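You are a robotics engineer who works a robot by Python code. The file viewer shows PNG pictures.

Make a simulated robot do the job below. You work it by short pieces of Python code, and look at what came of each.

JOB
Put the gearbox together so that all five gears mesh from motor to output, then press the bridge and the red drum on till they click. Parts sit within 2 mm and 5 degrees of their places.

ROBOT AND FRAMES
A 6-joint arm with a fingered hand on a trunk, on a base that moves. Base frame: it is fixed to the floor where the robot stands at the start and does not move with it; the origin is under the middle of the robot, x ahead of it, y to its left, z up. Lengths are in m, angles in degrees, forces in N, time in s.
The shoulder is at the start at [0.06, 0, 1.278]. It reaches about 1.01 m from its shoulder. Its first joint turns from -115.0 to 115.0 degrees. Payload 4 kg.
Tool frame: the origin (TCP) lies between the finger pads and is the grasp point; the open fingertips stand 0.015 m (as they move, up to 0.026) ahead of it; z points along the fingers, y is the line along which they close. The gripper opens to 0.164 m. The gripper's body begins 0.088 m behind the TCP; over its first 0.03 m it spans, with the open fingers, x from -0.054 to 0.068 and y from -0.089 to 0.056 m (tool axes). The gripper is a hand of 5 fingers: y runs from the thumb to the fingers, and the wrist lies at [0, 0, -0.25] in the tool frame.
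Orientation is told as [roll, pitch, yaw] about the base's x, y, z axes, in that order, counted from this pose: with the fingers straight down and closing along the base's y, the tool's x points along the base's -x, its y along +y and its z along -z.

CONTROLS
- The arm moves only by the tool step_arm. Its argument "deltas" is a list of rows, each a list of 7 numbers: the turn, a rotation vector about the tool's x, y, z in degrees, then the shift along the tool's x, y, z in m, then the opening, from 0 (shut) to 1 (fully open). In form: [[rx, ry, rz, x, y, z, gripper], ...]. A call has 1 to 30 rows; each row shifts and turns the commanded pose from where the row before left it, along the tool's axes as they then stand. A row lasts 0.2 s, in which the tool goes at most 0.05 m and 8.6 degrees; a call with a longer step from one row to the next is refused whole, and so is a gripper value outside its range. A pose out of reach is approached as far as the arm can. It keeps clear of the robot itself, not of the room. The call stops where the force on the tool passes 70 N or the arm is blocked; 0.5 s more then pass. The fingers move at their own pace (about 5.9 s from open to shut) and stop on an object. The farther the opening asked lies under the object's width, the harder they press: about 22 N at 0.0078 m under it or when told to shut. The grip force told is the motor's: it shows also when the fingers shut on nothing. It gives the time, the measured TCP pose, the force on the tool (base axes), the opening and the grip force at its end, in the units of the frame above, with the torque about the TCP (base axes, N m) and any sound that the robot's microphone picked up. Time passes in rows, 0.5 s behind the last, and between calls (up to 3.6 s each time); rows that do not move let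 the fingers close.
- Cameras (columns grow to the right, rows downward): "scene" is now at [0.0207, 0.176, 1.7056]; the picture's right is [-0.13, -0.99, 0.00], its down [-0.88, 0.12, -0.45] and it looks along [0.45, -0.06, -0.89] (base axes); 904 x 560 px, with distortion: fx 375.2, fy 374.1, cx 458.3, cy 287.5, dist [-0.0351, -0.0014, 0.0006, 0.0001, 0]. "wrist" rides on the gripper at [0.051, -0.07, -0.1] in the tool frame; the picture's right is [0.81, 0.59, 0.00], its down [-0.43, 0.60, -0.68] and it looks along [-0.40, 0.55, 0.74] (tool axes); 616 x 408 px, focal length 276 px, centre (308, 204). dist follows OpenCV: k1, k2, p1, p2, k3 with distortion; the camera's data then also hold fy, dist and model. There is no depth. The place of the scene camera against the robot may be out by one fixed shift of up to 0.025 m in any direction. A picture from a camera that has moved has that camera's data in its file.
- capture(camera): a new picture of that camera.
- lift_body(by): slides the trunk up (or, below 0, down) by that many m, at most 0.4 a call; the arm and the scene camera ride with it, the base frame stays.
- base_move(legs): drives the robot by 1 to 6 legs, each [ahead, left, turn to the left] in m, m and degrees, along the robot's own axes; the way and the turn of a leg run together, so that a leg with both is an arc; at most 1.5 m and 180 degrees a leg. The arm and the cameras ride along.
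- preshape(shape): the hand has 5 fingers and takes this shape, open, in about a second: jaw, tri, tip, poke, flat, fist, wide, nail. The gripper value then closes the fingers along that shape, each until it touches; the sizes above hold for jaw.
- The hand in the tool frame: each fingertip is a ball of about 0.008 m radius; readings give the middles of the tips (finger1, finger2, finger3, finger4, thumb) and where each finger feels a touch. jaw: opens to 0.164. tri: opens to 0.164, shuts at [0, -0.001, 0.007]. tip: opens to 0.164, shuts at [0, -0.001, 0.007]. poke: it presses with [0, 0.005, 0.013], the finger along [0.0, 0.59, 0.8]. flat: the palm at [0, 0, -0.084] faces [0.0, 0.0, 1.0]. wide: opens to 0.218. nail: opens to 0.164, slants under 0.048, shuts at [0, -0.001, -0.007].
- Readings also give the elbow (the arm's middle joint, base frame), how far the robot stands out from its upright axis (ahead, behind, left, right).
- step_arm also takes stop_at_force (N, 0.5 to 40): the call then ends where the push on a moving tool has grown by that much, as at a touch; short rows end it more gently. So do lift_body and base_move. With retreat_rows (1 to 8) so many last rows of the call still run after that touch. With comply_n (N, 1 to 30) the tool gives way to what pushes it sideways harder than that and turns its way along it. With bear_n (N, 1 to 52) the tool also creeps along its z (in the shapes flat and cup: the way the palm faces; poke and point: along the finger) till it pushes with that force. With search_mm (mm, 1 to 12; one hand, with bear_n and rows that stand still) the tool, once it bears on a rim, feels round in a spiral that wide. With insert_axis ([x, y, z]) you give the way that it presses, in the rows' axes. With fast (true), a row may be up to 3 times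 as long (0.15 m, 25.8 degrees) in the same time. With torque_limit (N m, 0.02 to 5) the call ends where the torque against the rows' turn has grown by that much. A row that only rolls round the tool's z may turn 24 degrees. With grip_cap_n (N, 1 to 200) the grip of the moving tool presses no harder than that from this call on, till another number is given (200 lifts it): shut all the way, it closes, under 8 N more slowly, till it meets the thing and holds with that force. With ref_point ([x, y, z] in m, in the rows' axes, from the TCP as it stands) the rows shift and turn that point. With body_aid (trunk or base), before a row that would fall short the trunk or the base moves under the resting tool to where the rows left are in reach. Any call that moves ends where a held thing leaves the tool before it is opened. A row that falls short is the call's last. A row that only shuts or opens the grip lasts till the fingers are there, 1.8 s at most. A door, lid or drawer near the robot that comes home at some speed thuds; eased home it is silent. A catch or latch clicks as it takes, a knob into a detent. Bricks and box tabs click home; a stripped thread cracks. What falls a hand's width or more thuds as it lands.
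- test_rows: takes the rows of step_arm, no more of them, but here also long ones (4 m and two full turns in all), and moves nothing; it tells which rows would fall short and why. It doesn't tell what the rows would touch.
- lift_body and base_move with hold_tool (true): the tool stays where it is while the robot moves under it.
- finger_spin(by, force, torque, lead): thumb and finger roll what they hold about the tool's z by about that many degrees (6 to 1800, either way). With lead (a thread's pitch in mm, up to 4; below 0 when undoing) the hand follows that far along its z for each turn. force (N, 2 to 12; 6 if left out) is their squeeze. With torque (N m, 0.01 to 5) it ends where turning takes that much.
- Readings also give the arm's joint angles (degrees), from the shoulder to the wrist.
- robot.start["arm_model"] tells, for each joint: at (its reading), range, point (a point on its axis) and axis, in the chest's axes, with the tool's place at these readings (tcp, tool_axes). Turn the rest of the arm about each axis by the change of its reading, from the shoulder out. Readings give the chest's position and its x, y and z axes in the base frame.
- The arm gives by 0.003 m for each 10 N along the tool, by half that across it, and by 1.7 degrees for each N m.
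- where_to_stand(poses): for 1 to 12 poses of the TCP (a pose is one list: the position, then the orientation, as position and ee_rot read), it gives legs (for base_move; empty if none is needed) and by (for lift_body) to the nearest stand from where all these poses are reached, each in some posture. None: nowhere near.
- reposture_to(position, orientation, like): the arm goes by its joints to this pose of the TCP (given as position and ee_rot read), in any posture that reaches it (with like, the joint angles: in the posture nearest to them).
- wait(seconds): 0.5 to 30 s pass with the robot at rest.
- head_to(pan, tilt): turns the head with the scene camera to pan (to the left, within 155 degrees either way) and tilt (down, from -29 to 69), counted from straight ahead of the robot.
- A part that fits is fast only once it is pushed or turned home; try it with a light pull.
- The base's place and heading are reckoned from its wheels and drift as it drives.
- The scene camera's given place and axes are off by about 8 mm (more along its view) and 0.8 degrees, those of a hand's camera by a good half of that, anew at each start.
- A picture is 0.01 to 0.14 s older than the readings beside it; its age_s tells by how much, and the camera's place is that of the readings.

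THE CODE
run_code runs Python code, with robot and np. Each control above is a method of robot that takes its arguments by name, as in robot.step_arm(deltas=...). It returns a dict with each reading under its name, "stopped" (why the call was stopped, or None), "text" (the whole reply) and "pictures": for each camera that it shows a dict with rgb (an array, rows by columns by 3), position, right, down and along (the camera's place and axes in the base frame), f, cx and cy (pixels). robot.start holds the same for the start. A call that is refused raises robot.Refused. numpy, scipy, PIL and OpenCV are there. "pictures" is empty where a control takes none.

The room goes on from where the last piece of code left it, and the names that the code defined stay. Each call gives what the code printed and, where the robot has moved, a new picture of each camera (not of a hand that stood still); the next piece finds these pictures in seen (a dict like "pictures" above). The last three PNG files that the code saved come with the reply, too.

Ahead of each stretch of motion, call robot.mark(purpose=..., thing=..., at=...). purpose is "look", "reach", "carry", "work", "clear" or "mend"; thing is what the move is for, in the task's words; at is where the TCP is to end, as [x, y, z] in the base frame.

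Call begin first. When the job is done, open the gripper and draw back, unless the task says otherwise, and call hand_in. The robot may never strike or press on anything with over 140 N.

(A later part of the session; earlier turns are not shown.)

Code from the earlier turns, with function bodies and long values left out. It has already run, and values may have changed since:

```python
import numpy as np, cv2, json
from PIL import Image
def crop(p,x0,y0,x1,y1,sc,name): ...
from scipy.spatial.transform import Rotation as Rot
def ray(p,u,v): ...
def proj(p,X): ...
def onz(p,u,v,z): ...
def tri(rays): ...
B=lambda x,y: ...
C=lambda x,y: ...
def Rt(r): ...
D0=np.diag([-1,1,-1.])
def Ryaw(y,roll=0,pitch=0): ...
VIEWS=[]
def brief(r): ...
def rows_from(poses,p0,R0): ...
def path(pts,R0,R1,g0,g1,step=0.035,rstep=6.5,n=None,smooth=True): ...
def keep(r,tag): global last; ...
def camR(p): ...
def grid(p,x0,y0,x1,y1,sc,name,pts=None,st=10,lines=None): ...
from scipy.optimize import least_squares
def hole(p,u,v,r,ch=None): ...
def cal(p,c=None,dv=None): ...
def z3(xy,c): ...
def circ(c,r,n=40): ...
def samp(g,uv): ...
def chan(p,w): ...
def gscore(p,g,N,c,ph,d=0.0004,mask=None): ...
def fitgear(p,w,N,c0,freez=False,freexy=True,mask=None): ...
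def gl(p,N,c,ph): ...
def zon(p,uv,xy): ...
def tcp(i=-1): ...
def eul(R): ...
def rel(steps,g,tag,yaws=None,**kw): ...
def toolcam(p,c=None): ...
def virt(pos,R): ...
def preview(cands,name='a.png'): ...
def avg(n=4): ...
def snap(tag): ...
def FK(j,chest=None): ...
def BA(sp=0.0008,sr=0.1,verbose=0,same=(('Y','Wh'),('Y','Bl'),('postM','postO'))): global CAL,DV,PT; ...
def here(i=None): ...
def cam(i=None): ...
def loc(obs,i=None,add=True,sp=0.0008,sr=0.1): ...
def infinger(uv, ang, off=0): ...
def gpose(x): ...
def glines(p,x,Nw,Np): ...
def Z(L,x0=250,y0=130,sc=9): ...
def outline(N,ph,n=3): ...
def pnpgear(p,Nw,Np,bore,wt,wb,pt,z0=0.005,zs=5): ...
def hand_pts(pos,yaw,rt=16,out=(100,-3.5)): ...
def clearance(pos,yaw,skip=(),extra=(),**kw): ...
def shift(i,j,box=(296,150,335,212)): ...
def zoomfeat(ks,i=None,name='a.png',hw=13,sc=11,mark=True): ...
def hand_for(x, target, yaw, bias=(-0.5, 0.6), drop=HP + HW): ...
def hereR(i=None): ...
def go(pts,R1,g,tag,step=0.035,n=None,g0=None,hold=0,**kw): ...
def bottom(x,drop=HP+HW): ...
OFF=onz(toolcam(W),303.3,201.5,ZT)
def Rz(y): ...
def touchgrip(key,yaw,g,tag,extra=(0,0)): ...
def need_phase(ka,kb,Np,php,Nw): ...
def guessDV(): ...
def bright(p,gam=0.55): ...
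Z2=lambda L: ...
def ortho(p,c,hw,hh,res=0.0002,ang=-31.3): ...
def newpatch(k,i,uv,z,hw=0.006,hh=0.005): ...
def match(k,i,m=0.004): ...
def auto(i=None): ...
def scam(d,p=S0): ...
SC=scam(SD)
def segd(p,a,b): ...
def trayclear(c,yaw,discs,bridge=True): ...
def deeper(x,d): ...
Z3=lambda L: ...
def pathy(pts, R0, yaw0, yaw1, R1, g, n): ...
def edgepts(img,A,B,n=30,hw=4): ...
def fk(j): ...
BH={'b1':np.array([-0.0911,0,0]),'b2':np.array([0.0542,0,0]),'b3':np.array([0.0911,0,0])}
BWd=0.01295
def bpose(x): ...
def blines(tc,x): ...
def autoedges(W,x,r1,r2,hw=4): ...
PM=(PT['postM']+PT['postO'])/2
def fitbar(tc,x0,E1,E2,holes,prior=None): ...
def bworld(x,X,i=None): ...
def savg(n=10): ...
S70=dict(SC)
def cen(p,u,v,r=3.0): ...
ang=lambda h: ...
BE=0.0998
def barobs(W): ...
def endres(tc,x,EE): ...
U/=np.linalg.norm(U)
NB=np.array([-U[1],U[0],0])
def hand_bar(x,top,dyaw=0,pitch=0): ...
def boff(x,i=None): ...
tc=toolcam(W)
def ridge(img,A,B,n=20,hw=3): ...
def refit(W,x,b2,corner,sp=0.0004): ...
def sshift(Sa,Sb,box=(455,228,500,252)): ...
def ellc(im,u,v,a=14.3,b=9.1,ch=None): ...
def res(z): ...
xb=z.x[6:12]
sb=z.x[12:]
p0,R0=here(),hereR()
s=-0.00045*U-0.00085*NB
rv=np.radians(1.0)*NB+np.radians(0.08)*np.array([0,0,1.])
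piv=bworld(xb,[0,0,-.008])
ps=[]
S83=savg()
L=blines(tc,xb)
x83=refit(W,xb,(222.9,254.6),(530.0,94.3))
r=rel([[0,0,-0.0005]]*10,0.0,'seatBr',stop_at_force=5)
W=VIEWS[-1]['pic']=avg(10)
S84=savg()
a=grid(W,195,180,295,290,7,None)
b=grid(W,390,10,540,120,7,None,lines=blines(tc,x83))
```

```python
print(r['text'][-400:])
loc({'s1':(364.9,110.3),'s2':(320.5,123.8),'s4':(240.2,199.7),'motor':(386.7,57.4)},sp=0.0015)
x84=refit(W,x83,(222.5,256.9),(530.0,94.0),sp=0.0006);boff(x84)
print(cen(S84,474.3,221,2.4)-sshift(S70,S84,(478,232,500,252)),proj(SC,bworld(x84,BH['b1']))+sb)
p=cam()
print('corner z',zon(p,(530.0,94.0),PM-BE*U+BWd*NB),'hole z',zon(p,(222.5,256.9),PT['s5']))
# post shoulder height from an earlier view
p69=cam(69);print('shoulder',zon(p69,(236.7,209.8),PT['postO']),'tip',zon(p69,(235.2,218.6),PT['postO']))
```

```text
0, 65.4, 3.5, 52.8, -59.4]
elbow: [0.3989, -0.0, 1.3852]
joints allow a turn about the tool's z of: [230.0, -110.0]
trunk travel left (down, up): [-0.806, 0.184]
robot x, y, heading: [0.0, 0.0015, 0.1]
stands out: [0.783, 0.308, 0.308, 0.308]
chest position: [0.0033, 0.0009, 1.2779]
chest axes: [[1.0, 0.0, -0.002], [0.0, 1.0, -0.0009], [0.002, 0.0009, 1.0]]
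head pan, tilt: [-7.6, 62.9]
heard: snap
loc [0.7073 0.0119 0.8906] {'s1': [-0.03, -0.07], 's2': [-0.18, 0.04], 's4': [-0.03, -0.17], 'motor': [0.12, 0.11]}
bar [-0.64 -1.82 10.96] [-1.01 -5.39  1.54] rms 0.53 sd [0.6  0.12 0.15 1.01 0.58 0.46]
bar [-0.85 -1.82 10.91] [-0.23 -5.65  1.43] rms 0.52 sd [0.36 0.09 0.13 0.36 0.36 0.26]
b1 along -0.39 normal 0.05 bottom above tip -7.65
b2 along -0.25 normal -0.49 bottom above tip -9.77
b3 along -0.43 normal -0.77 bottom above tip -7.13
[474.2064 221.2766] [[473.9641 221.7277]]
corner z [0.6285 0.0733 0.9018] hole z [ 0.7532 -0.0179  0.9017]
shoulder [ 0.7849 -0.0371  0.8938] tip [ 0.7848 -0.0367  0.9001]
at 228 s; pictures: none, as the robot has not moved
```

```python
h=here();robot.mark(purpose="work",thing="bridge",at=[float(h[0]),float(h[1]),float(h[2]+0.002)])
r=rel([[0,0,0.0006]]*6+[[0,0,0]]*3,0.0,'pullBr')
W=VIEWS[-1]['pic']=avg(10);guessDV()
zoomfeat(['s1','s2','s4','motor'])
S85=savg()
a=grid(W,195,180,295,290,7,None);b=grid(W,390,10,540,120,7,None,lines=blines(tc,x84));Image.fromarray(np.hstack([a,b])).save('b.png')
print(cen(S85,474.3,221,2.4)-sshift(S70,S85,(478,232,500,252)))
```

```text
{'stopped': None, 'time': 229.6, 'position': [0.7067, 0.0116, 0.8949], 'ee_rot': [-0.2, 5.4, -33.0], 'ft_force': [0.4, -0.1, -3.0], 'mean force': [0.59, -0.17, -2.18], 'ft_torque': [0.01, 0.01, -0.01], 'finger_gap': 0.0256, 'finger_force': 6.3, 'shape': 'nail', 'fingertips': [[0.0909, -0.03, 0.0047], [0.0112, 0.0163, -0.0068], [-0.0109, 0.0177, -0.0079], [-0.0927, -0.03, 0.0046], [-0.0004, -0.0216, -0.0079]], 'touch': [None, [0.0102, 0.0099, -0.0068], [-0.0112, 0.0108, -0.0071], None, [0.0001, -0.016, -0.008]], 'joint angles': [0.1, 66.1, 0.0, 65.8, 3.5, 52.7, -59.4], "joints allow a turn about the tool's z of": [230.0, -110.0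], 'chest position': [0.0039, 0.001, 1.2775]}
view 85 tcp [0.7064 0.0118 0.893 ] [ -0.3163   5.5338 -32.99  ]
s1 pred 363.29 109.52 origin 350 96
s2 pred 319.71 122.78 origin 306 109
s4 pred 241.31 196.84 origin 228 183
motor pred 384.64 58.0 origin 371 44
[474.0688 221.1888]
at 230 s; pictures: scene, wrist, a.png, b.png
```

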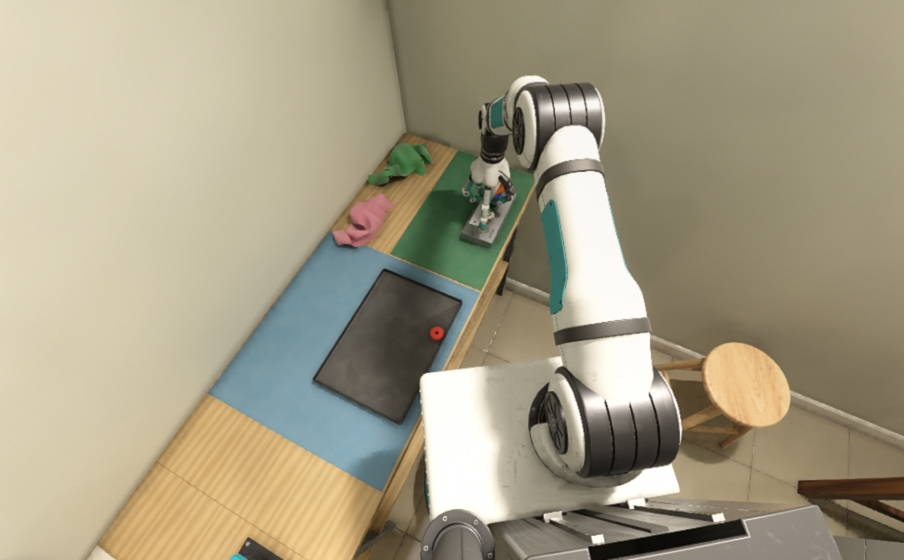

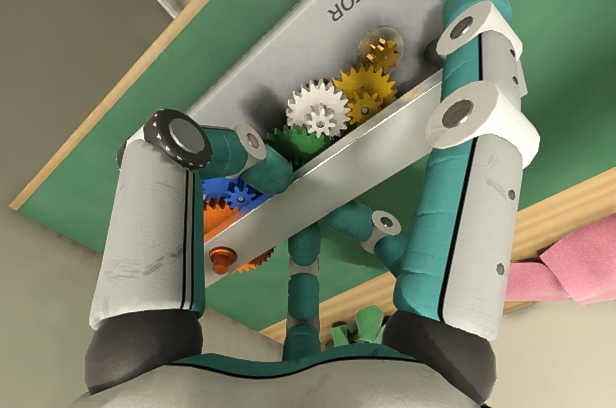

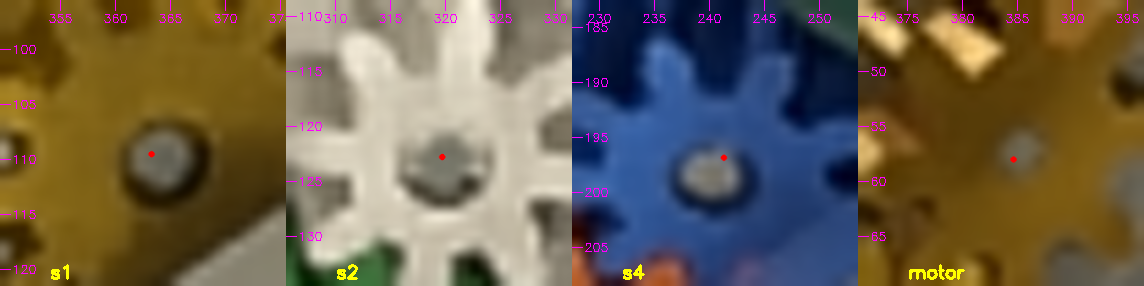

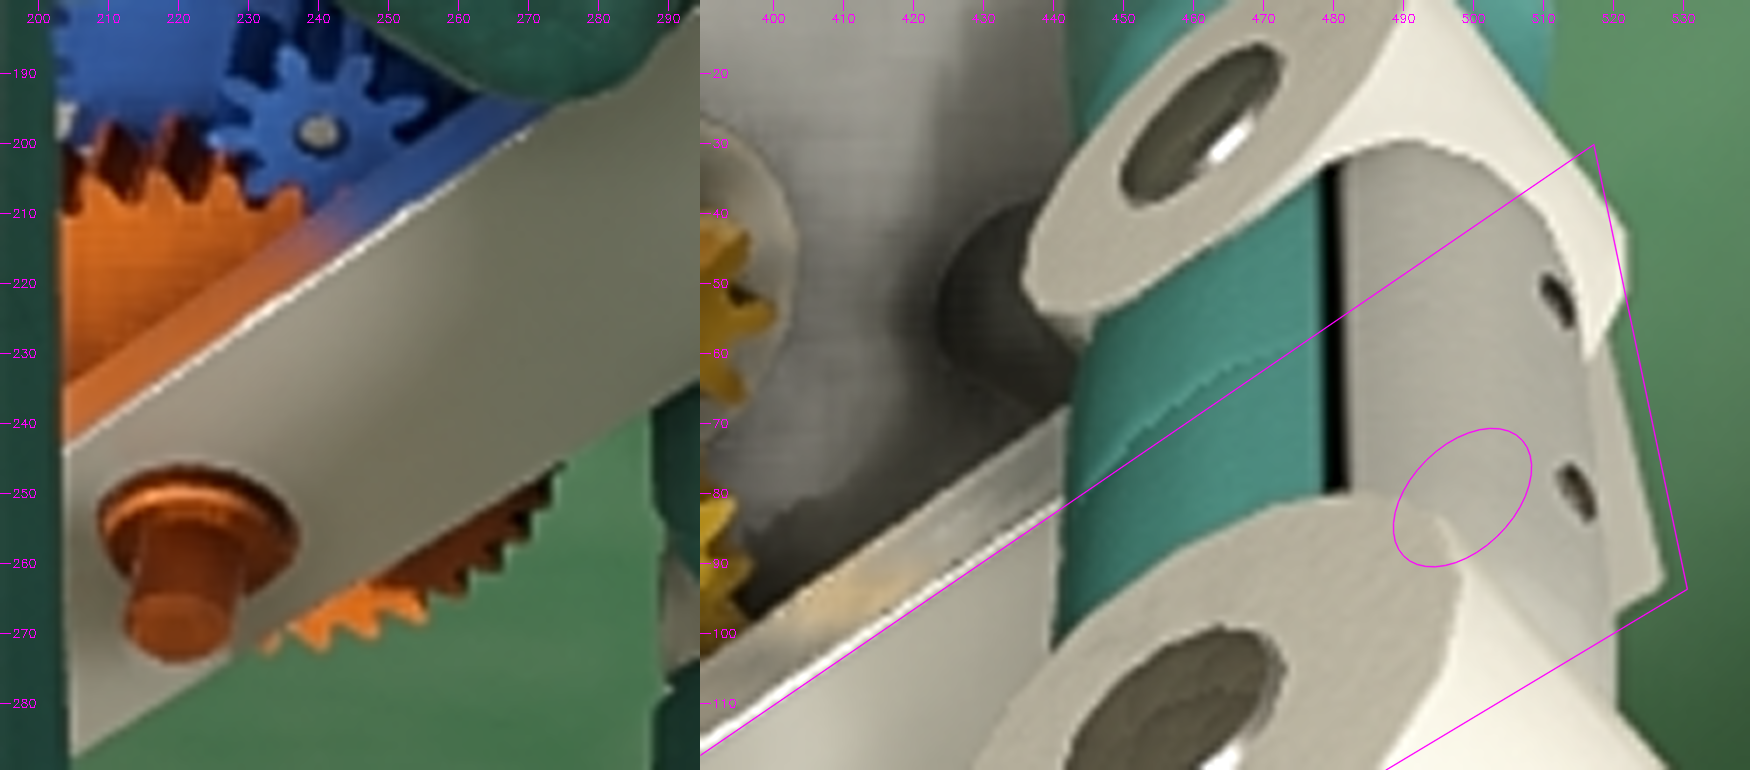

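```python
r=rel([[0,0,0.0006]]*2+[[0,0,0]]*3,0.0,'pull2Br')
W=VIEWS[-1]['pic']=avg(10);guessDV()
a=grid(W,195,180,295,290,7,None);b=grid(W,390,10,540,120,7,None,lines=blines(tc,x84));Image.fromarray(np.hstack([a,b])).save('b.png')
if r['mean force'][2]<-3.0:
    h=here();robot.mark(purpose="clear",thing="bridge",at=[float(h[0]),float(h[1]),float(h[2]+0.052)])
    zt=-hereR()[:,2]
    r=rel([[0,0,0]]*2+[[0,0,z] for z in(.001,.003,.008,.014,.016,.010)],[0.225]*5+[0.24,0.255,0.265],'relBr')
    W=VIEWS[-1]['pic']=avg(10);guessDV()
    grid(W,180,0,500,260,4,'a.png',st=20)
```

```text
{'stopped': None, 'time': 230.7, 'position': [0.7085, 0.0113, 0.894], 'ee_rot': [-0.2, 5.4, -33.0], 'ft_force': [0.4, 0.6, -4.0], 'mean force': [0.8, 0.35, -4.44], 'ft_torque': [0.0, -0.01, 0.01], 'finger_gap': 0.0256, 'finger_force': 6.4, 'shape': 'nail', 'fingertips': [[0.0909, -0.03, 0.0047], [0.0123, 0.0157, -0.0072], [-0.0112, 0.0173, -0.0087], [-0.0927, -0.03, 0.0046], [0.0004, -0.0217, -0.007]], 'touch': [None, [0.0112, 0.0095, -0.0075], [-0.0116, 0.0099, -0.0081], None, [0.0003, -0.0156, -0.0071]], 'joint angles': [0.1, 66.0, 0.0, 65.9, 3.5, 52.8, -59.4], "joints allow a turn about the tool's z of": [230.0, -110.0], 'chest position': [0.0041, 0.0011, 1.2775]}
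view 86 tcp [0.7077 0.0116 0.8941] [ -0.2986   5.4594 -33.0278]
{'stopped': None, 'time': 233.6, 'position': [0.7089, 0.0119, 0.9467], 'ee_rot': [-0.2, 5.4, -33.0], 'ft_force': [0.0, 0.5, 0.2], 'ft_torque': [-0.01, 0.0, -0.01], 'finger_gap': 0.0421, 'finger_force': 0.1, 'shape': 'nail', 'fingertips': [[0.1123, -0.0365, -0.0102], [0.0167, 0.0242, -0.0075], [-0.0179, 0.0233, -0.0068], [-0.1129, -0.037, -0.0113], [-0.0004, -0.03, -0.008]], 'joint angles': [0.1, 60.2, 0.0, 68.4, 3.3, 56.1, -59.1], "joints allow a turn about the tool's z of": [230.0, -110.0], 'chest position': [0.0034, 0.001, 1.2775]}
view 87 tcp [0.7078 0.013  0.9474] [ -0.3712   5.4775 -32.9764]
at 234 s; pictures: scene, wrist, b.png, a.png
```

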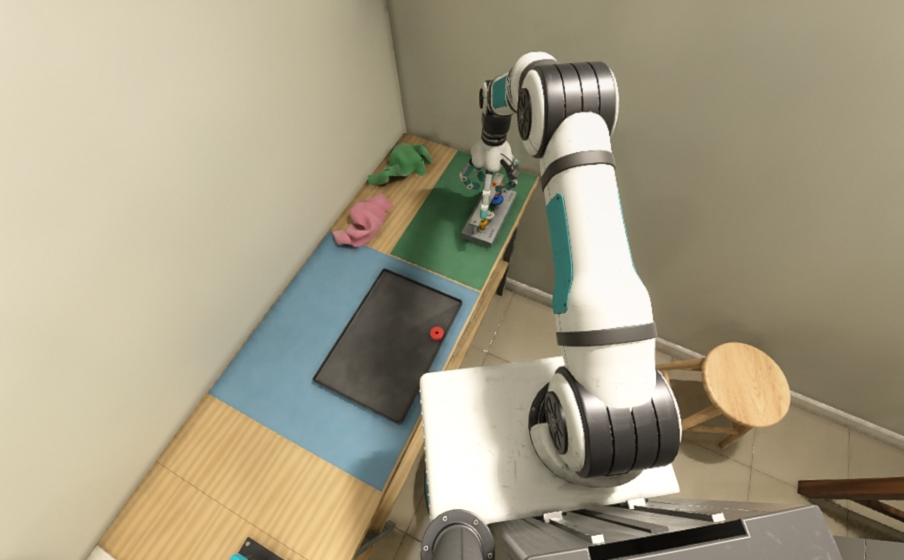

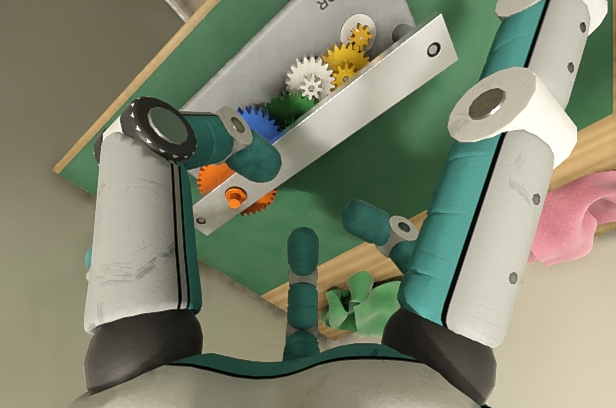

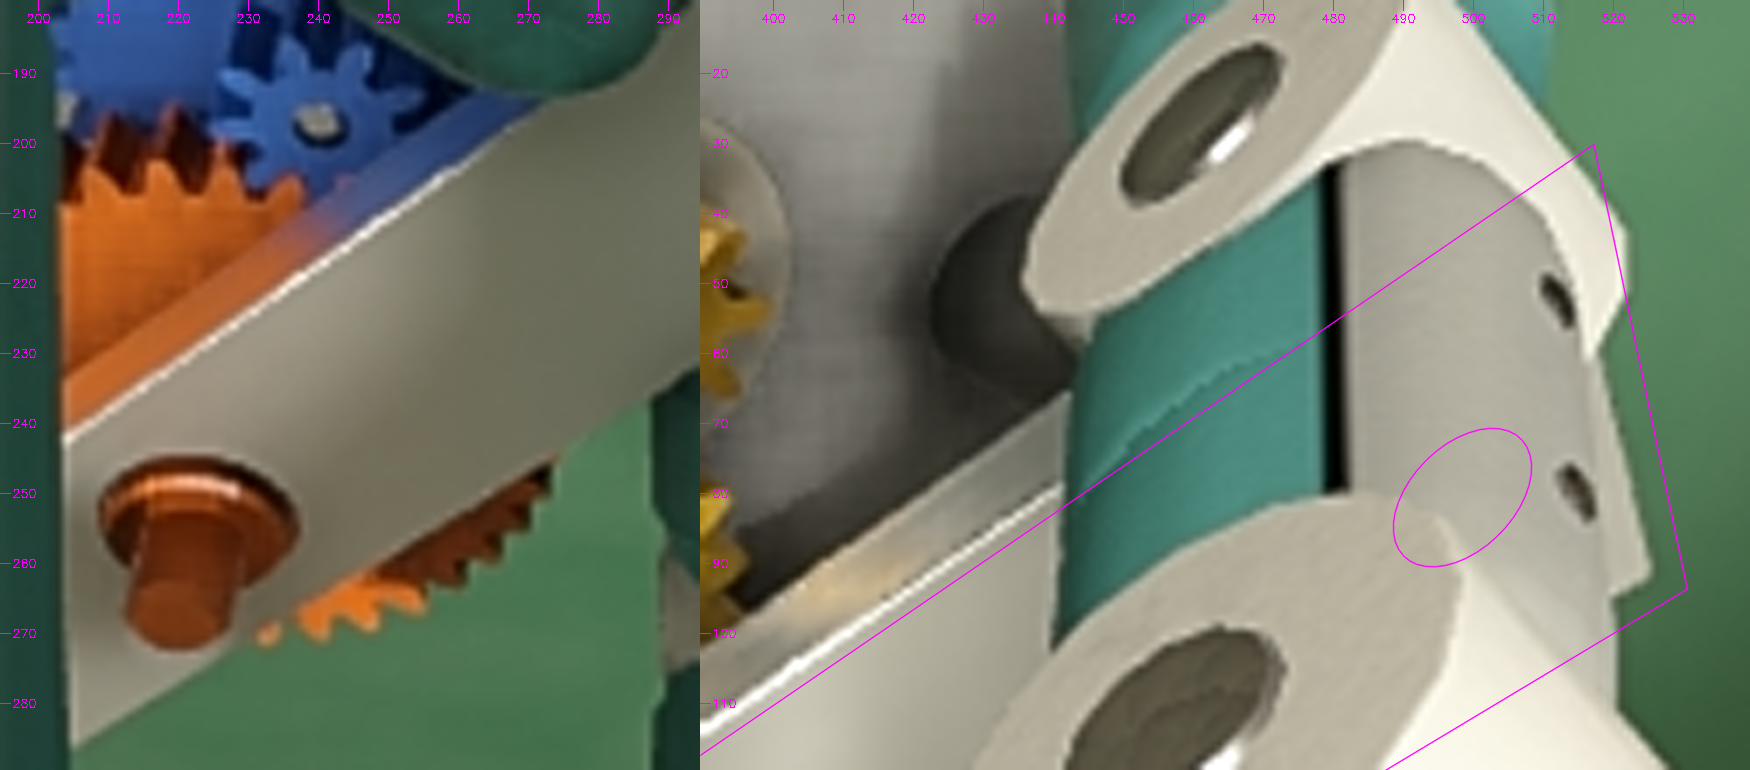

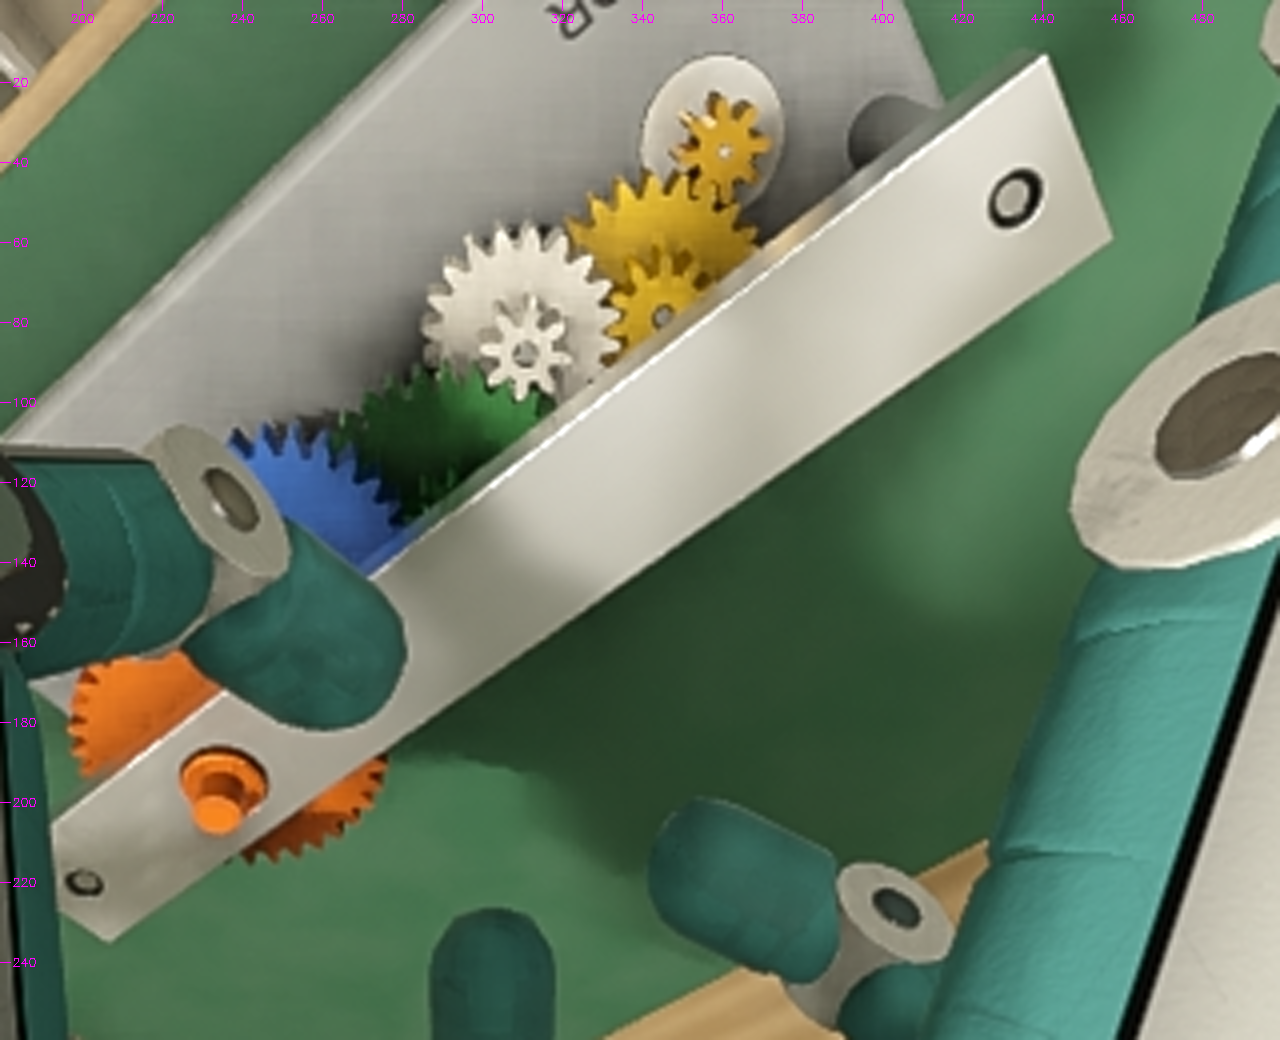

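```python
S87=savg()
a=grid(VIEWS[75]['pic'],516,70,616,190,6,None);b=grid(VIEWS[72]['pic'],516,80,616,200,6,None)
ims=[a,b]
for i in(2,3,30,31,51):
    u,v=proj(cam(i),PT['Rd'])[0];print(i,u,v)
Image.fromarray(np.hstack(ims)).save('a.png')
grid(S87,415,310,465,360,14,'b.png')
Image.fromarray(np.hstack([VIEWS[2]['pic']['rgb'],VIEWS[31]['pic']['rgb']])).save('c.png')
```

```text
2 370.1720662399255 12.133331091805786
3 232.3606938780785 5.937662720493961
30 441.8086130682061 141.9976991259209
31 463.22148032405585 182.58482566777863
51 604.2538908840037 -4.492065366712808
at 234 s; pictures: a.png, b.png, c.png
```

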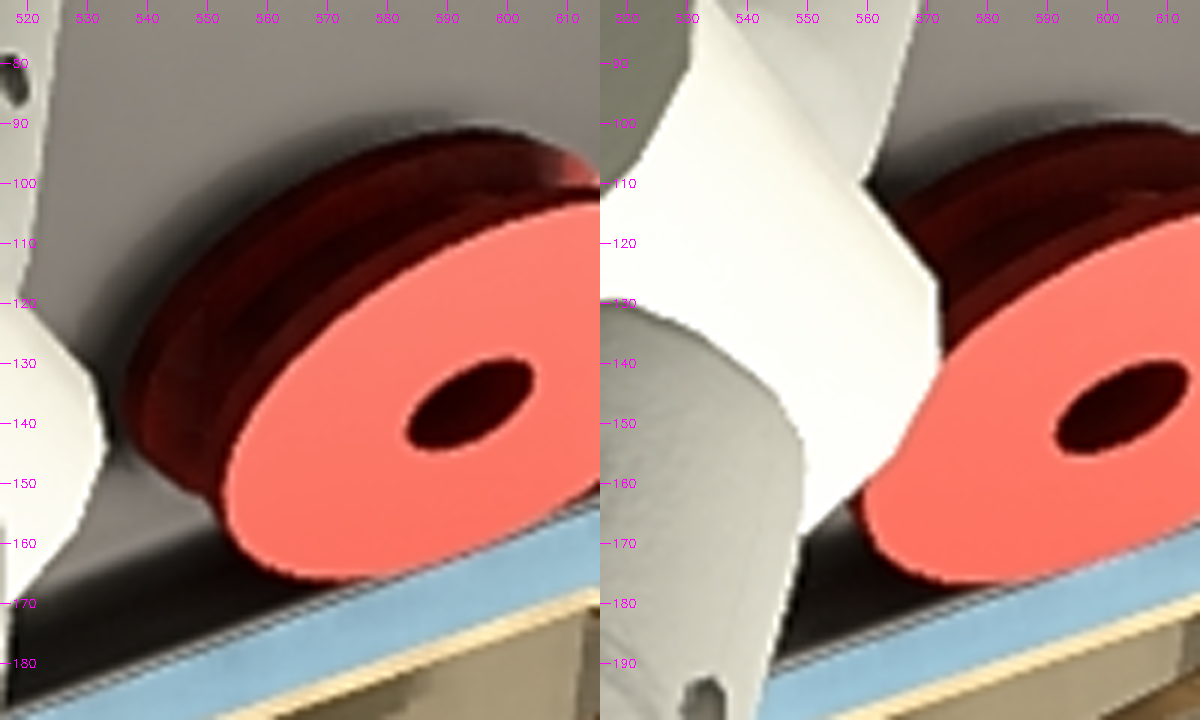

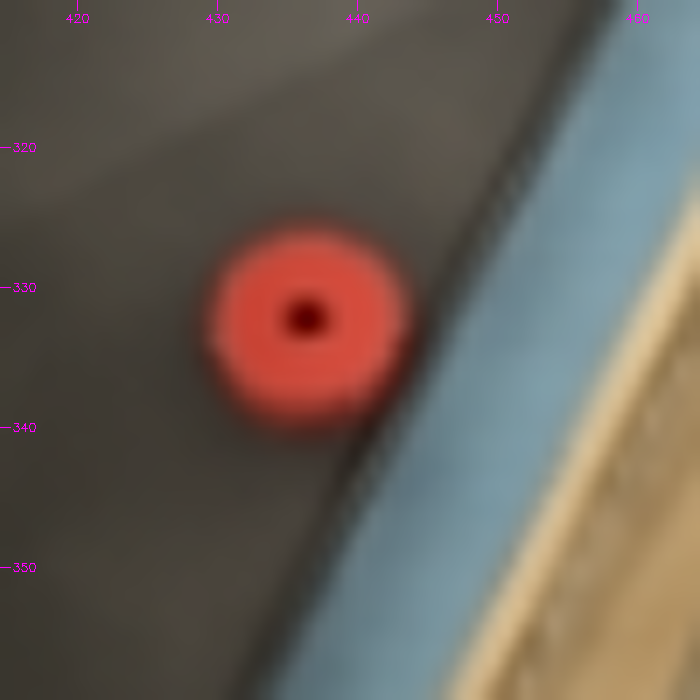

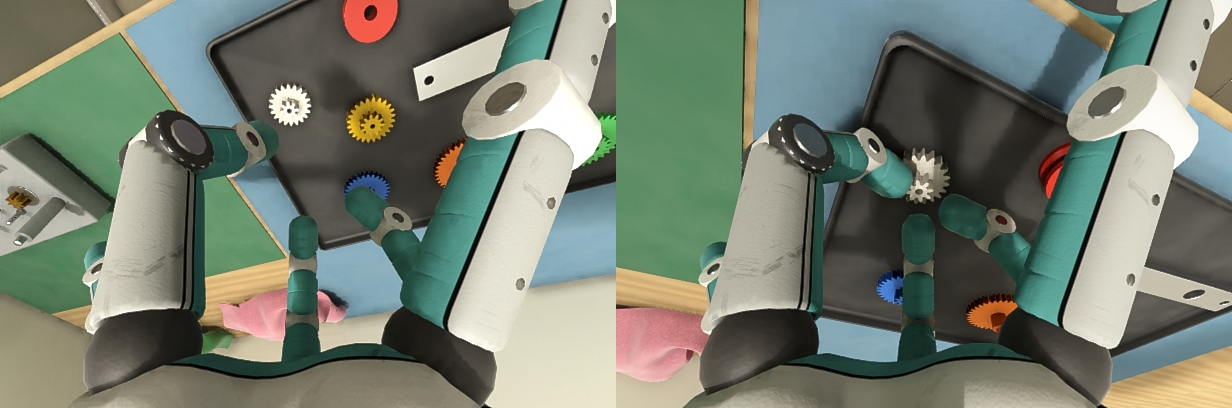

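```python
p=cam(75)
for z in(0.837,0.838,0.839,0.840):
    c=onz(p,593.8,137,z);E=[onz(p,*uv,z) for uv in[(552.7,152),(560,135.5),(575,120.5),(595,108),(610,103.5),(557,162),(572,166.2),(590,162.5),(610,153.3)]]
    E=np.array(E);o_=least_squares(lambda x:np.hypot(E[:,0]-x[0],E[:,1]-x[1])-x[2],[c[0],c[1],.017]).x
    B=[(536.3,134),(541,122),(555,107.5),(575,95),(594,90.7)]
    zz=least_squares(lambda x:[np.linalg.norm(onz(p,*uv,x[0])[:2]-o_[:2])-o_[2] for uv in B],[.826]).x
    print(z,c,o_,'bottom',zz,'bore',np.linalg.norm(onz(p,583.3,141.5,z)-onz(p,604.5,132.5,z)))
nr=np.array([np.cos(np.radians(-121.6)),np.sin(np.radians(-121.6)),0])
for z in(0.833,0.835,0.837):
    print(z,[[round(float((onz(cam(i),*uv,z)-PT['Rd'])@nr*1e3),1) for uv in uvs] for i,uvs in((75,[(520,188),(578,167),(612,154.5)]),(72,[(545,192),(612,168.5)]),(31,[(300,34),(446,118)]),(1,[(440,81.3),(480,79)]))])
print('inner foot',[round(float((onz(cam(75),*uv,.826)-PT['Rd'])@nr*1e3),1) for uv in[(518,169.5),(548,158)]])
print(PT['Rd'],onz(cam(72),602.5,147.5,.8385),onz(cam(75),593.8,137,.8385))
print(cen(S70,436.2,333,2.5),cen(S87,436.4,332.3,2.5),sshift(S70,S87,(330,190,400,255)))
```

```text
0.837 [0.3491 0.1883 0.837 ] [0.3492 0.1882 0.0163] bottom [0.8233] bore 0.008035272797397644
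0.838 [0.3491 0.1895 0.838 ] [0.3492 0.1895 0.0162] bottom [0.8244] bore 0.007966580228739556
0.839 [0.3491 0.1908 0.839 ] [0.3492 0.1907 0.0161] bottom [0.8255] bore 0.007897887660081503
0.84 [0.3491 0.192  0.84  ] [0.3492 0.192  0.0159] bottom [0.8266] bore 0.007829195091423479
0.833 [[23.3, 23.8, 23.8], [25.1, 25.4], [24.7, 21.5], [21.1, 20.5]]
0.835 [[20.9, 21.3, 21.4], [22.5, 22.8], [25.1, 21.9], [21.8, 21.3]]
0.837 [[18.5, 18.9, 19.0], [19.9, 20.2], [25.5, 22.4], [22.5, 22.0]]
inner foot [16.3, 16.6]
[0.3505 0.1906 0.8395] [0.3491 0.1891 0.8385] [0.3491 0.1901 0.8385]
[436.3629 332.8274] [436.5041 332.2619] [-0.0622 -0.0686]
at 234 s; pictures: none, as the robot has not moved
```

```python
DR=PT['Rd']+[0.001,-0.0007,0]
robot.mark(purpose="reach",thing="red drum",at=[float(DR[0]),float(DR[1]),0.842])
p0,R0=here(),hereR()
tgt=np.r_[DR[:2],0.868]
ps=path([p0,[0.66,0.04,0.965],[tgt[0]+0.02,tgt[1]-0.01,0.945],tgt],R0,Ryaw(-103.6),None,0.235,n=24)
rows=rows_from(ps,p0,R0);t=robot.test_rows(deltas=rows)['text'];print(t)
if 'every row' in t:
    r=robot.preshape(shape='tri');brief(r)
    r=robot.step_arm(deltas=rows);keep(r,'hoverD');brief(r);print(len(VIEWS)-1,tcp()[0],eul(tcp()[1]))
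    W=VIEWS[-1]['pic']=avg(10);guessDV();p=cam()
    grid(W,200,100,440,290,5,'a.png',lines=[proj(p,circ(DR,0.016)),proj(p,circ(DR,0.004))])
```

```text
every row is in reach
fingertips at the last pose, as now bent (base frame): [[0.342, 0.307, 0.879], [0.378, 0.2, 0.876], [0.37, 0.167, 0.876], [0.288, 0.089, 0.88], [0.321, 0.197, 0.876]]
{'stopped': None, 'time': 234.5, 'position': [0.7087, 0.0117, 0.9467], 'ee_rot': [-0.2, 5.4, -33.0], 'ft_force': [0.4, 0.6, 0.2], 'ft_torque': [0.01, 0.01, 0.02], 'finger_gap': 0.1561, 'finger_force': 0.1, 'shape': 'tri', 'fingertips': [[0.1114, -0.0357, -0.0113], [0.0524, 0.0708, 0.0068], [-0.0524, 0.0719, 0.0075], [-0.1129, -0.037, -0.0113], [0.0, -0.0876, 0.0073]], 'joint angles': [0.1, 60.2, 0.0, 68.4, 3.3, 56.1, -59.1], 'chest position': [0.0035, 0.001, 1.2775]}
{'stopped': None, 'time': 239.8, 'position': [0.3492, 0.1899, 0.8683], 'ee_rot': [0.0, -0.4, -103.6], 'ft_force': [-0.2, -0.1, 1.1], 'ft_torque': [0.04, -0.01, 0.0], 'finger_gap': 0.0386, 'finger_force': 0.0, 'shape': 'tri', 'fingertips': [[0.111, -0.0355, -0.0092], [0.0165, 0.022, 0.0067], [-0.0166, 0.0218, 0.0069], [-0.1122, -0.0364, -0.0096], [0.0002, -0.0265, 0.0047]], 'joint angles': [-33.2, 41.2, 0.0, 132.5, -1.4, 6.4, 48.0], "joints allow a turn about the tool's z of": [130.0, -220.0], 'chest position': [0.0015, 0.0028, 1.2783]}
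88 [0.349  0.1907 0.8699] [  -0.0422   -0.2444 -103.4747]
at 240 s; pictures: scene, wrist, a.png
```

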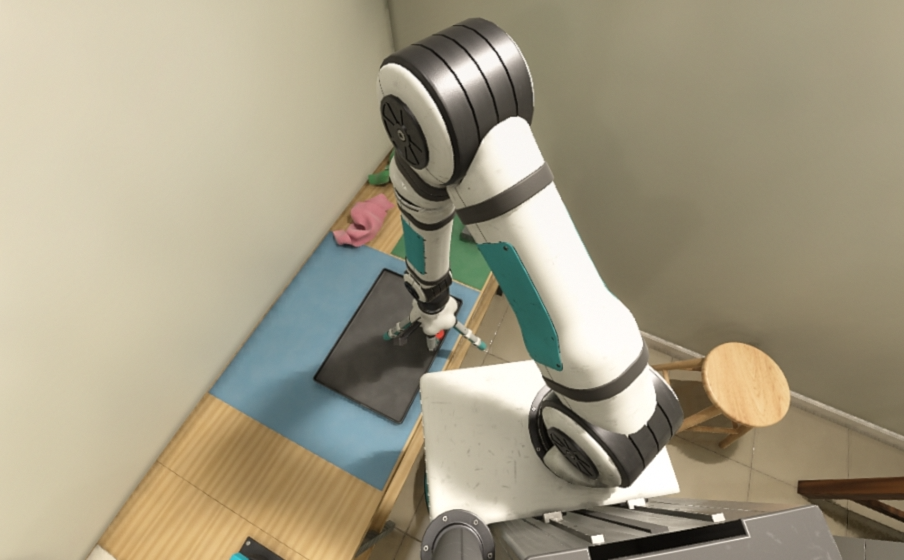

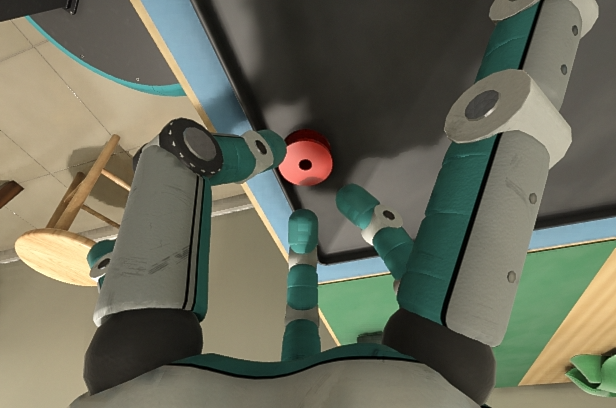

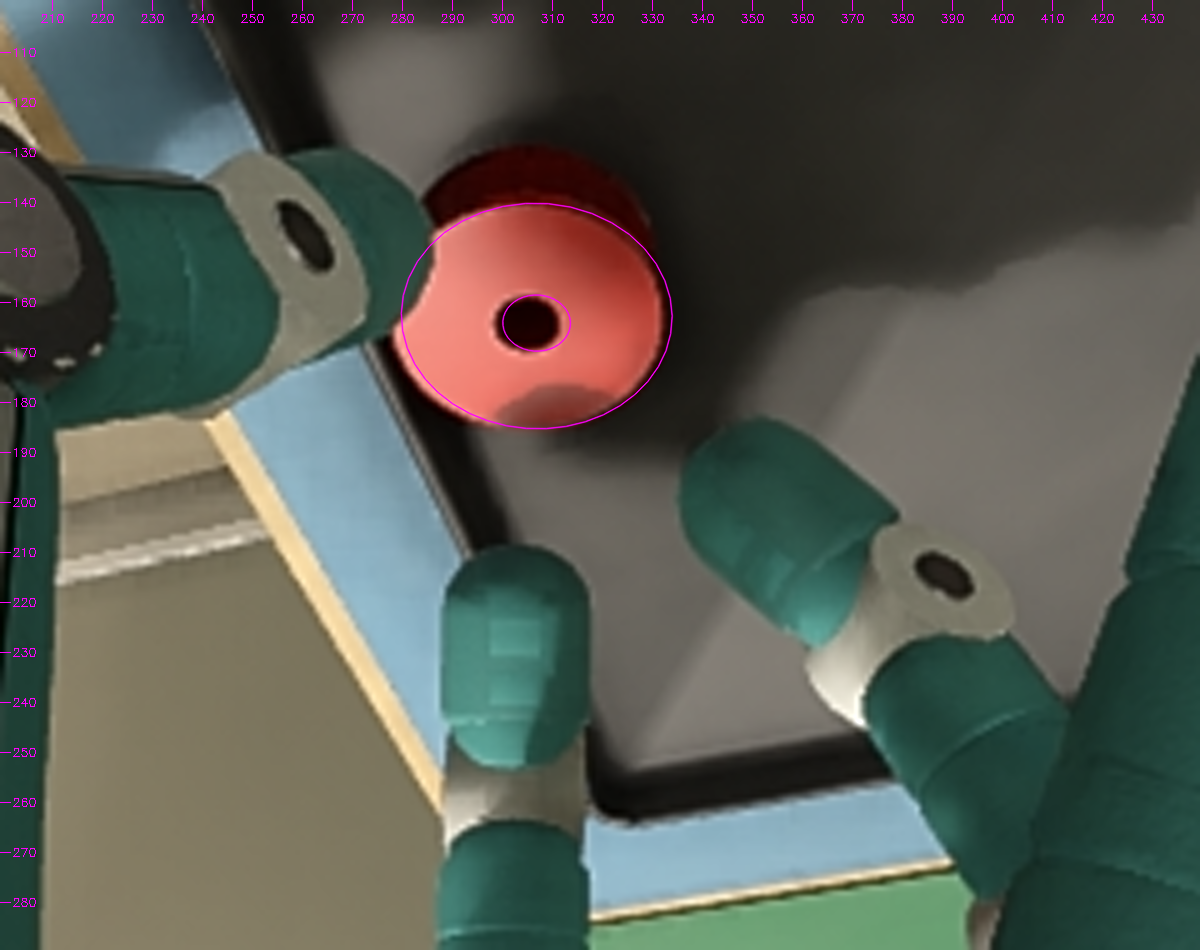

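```python
uv=hole(W,305.1,164.1,11,0);c=onz(p,*uv,0.8393);print(c,here(),OFF)
print('rim outer',[((onz(p,*q_,.835)-c)@nr*1e3).round(1) for q_ in[(239,105),(250,128),(271,170),(291,209)]],'foot',[((onz(p,*q_,.826)-c)@nr*1e3).round(1) for q_ in[(262,116),(303,205)]])
G=c-(hereR()@D0)@np.r_[OFF[:2],0]-0.0003*nr;dd=np.r_[G[:2],0.8422]-here();print(dd)
dz=[.004,.005,.004,.003,.002,.002,.0015,.0015,.001,.001,.001,.001];dz=np.array(dz)*(-dd[2]/sum(dz));wl=[.4,.4,.2]+[0]*9
r=rel([[dd[0]*a,dd[1]*a,-b] for a,b in zip(wl,dz)],0.235,'lowD',stop_at_force=2.5)
W=VIEWS[-1]['pic']=avg(10);guessDV();p=cam()
grid(W,200,100,440,290,5,'a.png',lines=[proj(p,circ(c,0.016)),proj(p,circ(c,0.004))]);print((hereR()@D0).T@(c-here()))
```

```text
(305.1, 164.1) [304.98 164.24] size 12.833333333333334 10.833333333333334
[0.3508 0.1891 0.8393] [0.3491 0.1903 0.8691] [-0.0012 -0.0008  0.0065]
rim outer [np.float64(22.4), np.float64(22.6), np.float64(22.6), np.float64(22.2)] foot [np.float64(16.3), np.float64(15.8)]
[ 0.0023 -0.0023 -0.0269]
{'stopped': None, 'time': 242.4, 'position': [0.353, 0.1877, 0.842], 'ee_rot': [0.0, -0.4, -103.6], 'ft_force': [-0.7, -0.2, 0.8], 'ft_torque': [-0.05, 0.01, 0.01], 'finger_gap': 0.0387, 'finger_force': 0.1, 'shape': 'tri', 'fingertips': [[0.111, -0.0355, -0.0092], [0.0165, 0.022, 0.0067], [-0.0166, 0.0218, 0.0069], [-0.1122, -0.0364, -0.0096], [0.0002, -0.0265, 0.0047]], 'joint angles': [-32.7, 46.2, 0.0, 130.1, -2.1, 3.8, 48.2], "joints allow a turn about the tool's z of": [130.0, -220.0], 'chest position': [0.0017, 0.0027, 1.2783]}
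view 89 tcp [0.3535 0.188  0.8412] [  -0.0268   -0.2539 -103.5187]
[-0.0006 -0.0027 -0.0023]
at 242 s; pictures: scene, wrist, a.png
```

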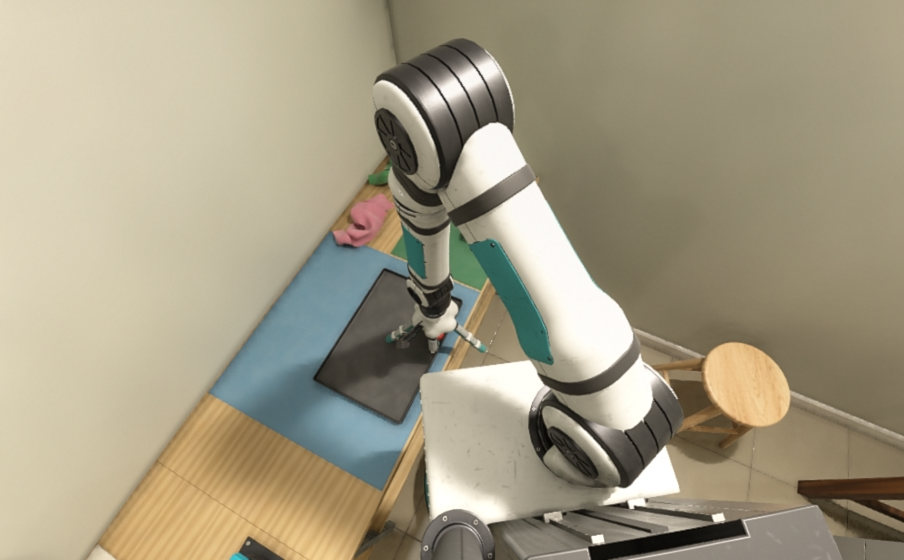

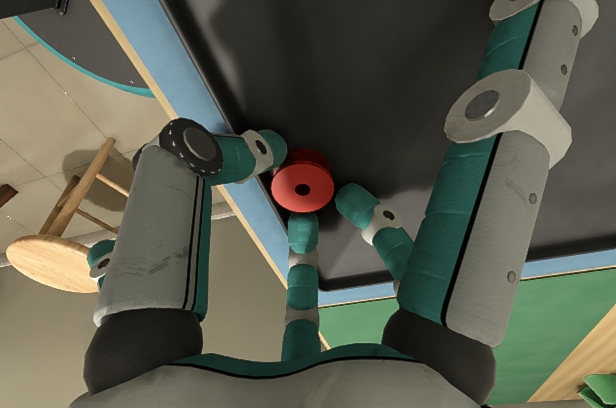

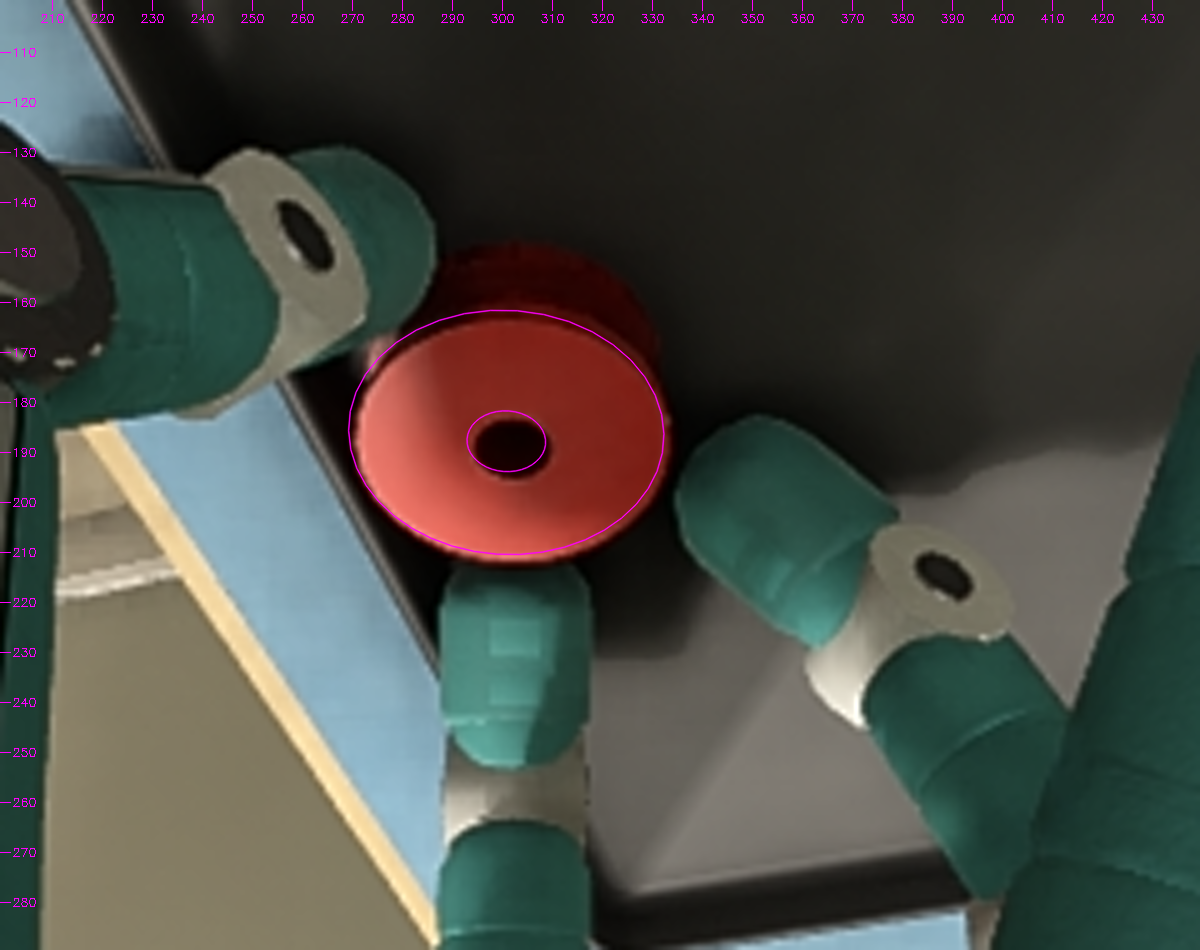

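```python
r=rel([[0,0,0]]*3,0.0,'gripD',grip_cap_n=6)
W=VIEWS[-1]['pic']=avg(10);guessDV();p=cam()
grid(W,200,100,440,290,5,'a.png',lines=[proj(p,circ(c,0.016)),proj(p,circ(c,0.004))])
```

```text
{'stopped': None, 'time': 244.1, 'position': [0.3529, 0.1876, 0.8421], 'ee_rot': [0.0, -0.4, -103.6], 'ft_force': [-0.6, -0.7, -0.7], 'mean force': [-0.09, 0.05, 0.26], 'ft_torque': [0.02, 0.02, 0.0], 'finger_gap': 0.0265, 'finger_force': 6.7, 'shape': 'tri', 'fingertips': [[0.0974, -0.0326, 0.0015], [0.0116, 0.0159, 0.0075], [-0.0118, 0.0155, 0.0071], [-0.0969, -0.0309, 0.001], [0.0001, -0.0209, 0.0059]], 'touch': [None, [0.0094, 0.0121, 0.0038], [-0.0077, 0.0117, 0.0033], None, [-0.0003, -0.0158, 0.0051]], 'joint angles': [-32.6, 46.2, 0.0, 130.2, -2.1, 3.8, 48.2], "joints allow a turn about the tool's z of": [130.0, -220.0], 'chest position': [0.0017, 0.0027, 1.2783]}
view 90 tcp [0.3533 0.1878 0.8413] [  -0.0355   -0.2618 -103.5116]
at 244 s; pictures: scene, wrist, a.png
```

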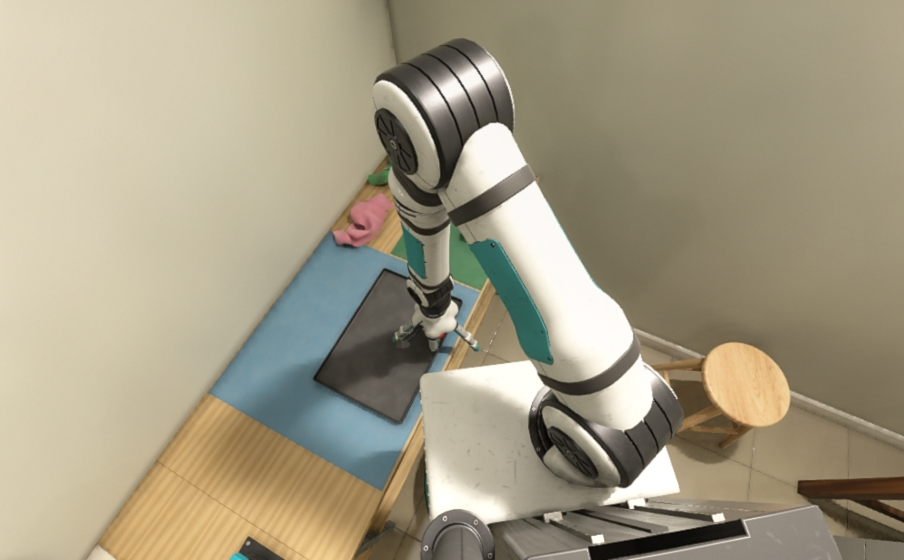

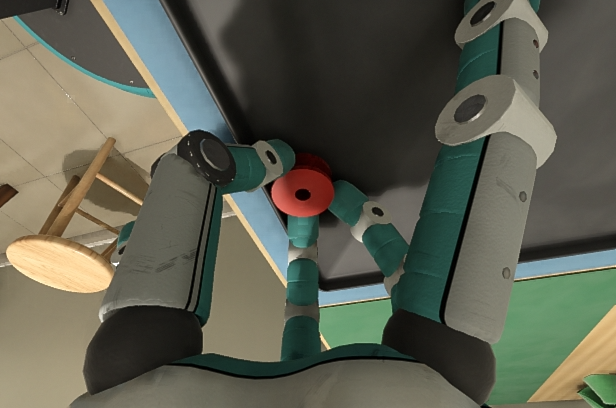

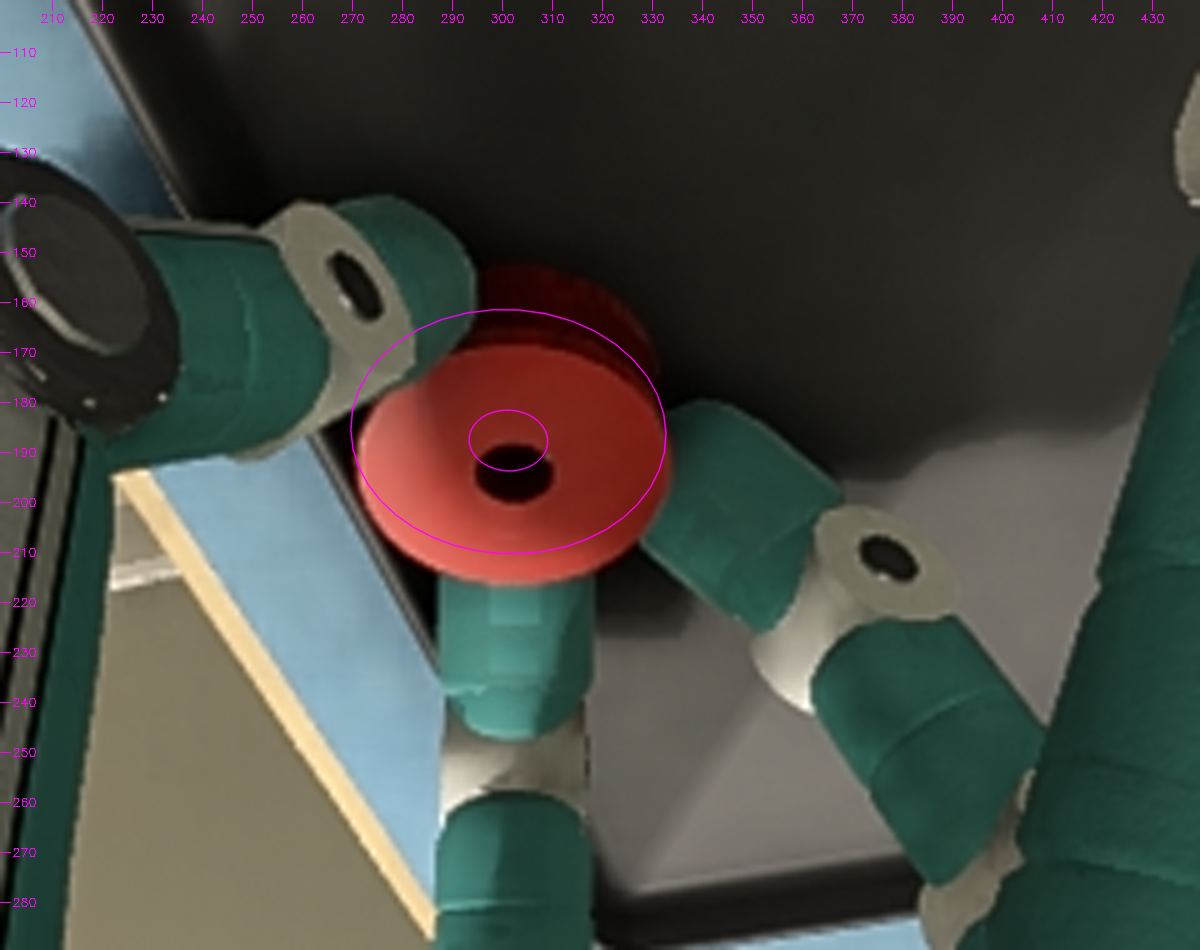

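```python
robot.mark(purpose="carry",thing="red drum",at=[float(PT['s5'][0]),float(PT['s5'][1]),0.918])
r=rel([[-nr[0]*a,-nr[1]*a,z] for a,z in zip([0,0,.0005,.0005,0],(.002,.004,.006,.005,.003))],0.0,'liftD')
W=VIEWS[-1]['pic']=avg(12);guessDV();tc=toolcam(W)
def gam(P_,g=0.6):
    q=dict(P_);q['rgb']=(255*(P_['rgb']/255.)**g).astype(np.uint8);return q
a=grid(gam(VIEWS[89]['pic']),260,135,345,230,9,None);b=grid(gam(W),260,135,345,230,9,None);Image.fromarray(np.hstack([a,b])).save('a.png')
```

```text
{'stopped': None, 'time': 245.5, 'position': [0.3535, 0.1895, 0.8626], 'ee_rot': [0.0, -0.4, -103.6], 'ft_force': [-1.3, 0.5, -0.7], 'ft_torque': [0.02, 0.0, 0.05], 'finger_gap': 0.0265, 'finger_force': 6.7, 'shape': 'tri', 'fingertips': [[0.089, -0.0286, 0.0048], [0.0116, 0.0159, 0.0075], [-0.0118, 0.0155, 0.0071], [-0.0893, -0.0288, 0.0048], [0.0001, -0.0209, 0.0059]], 'touch': [None, [0.0093, 0.0127, 0.0037], [-0.0086, 0.0124, 0.0037], None, [-0.0001, -0.0164, 0.0052]], 'joint angles': [-32.7, 42.6, 0.0, 131.6, -1.4, 5.9, 47.6], "joints allow a turn about the tool's z of": [130.0, -220.0], 'chest position': [0.0015, 0.0027, 1.2783]}
view 91 tcp [0.354  0.189  0.8614] [   0.0133   -0.2515 -103.523 ]
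at 246 s; pictures: scene, wrist, a.png
```

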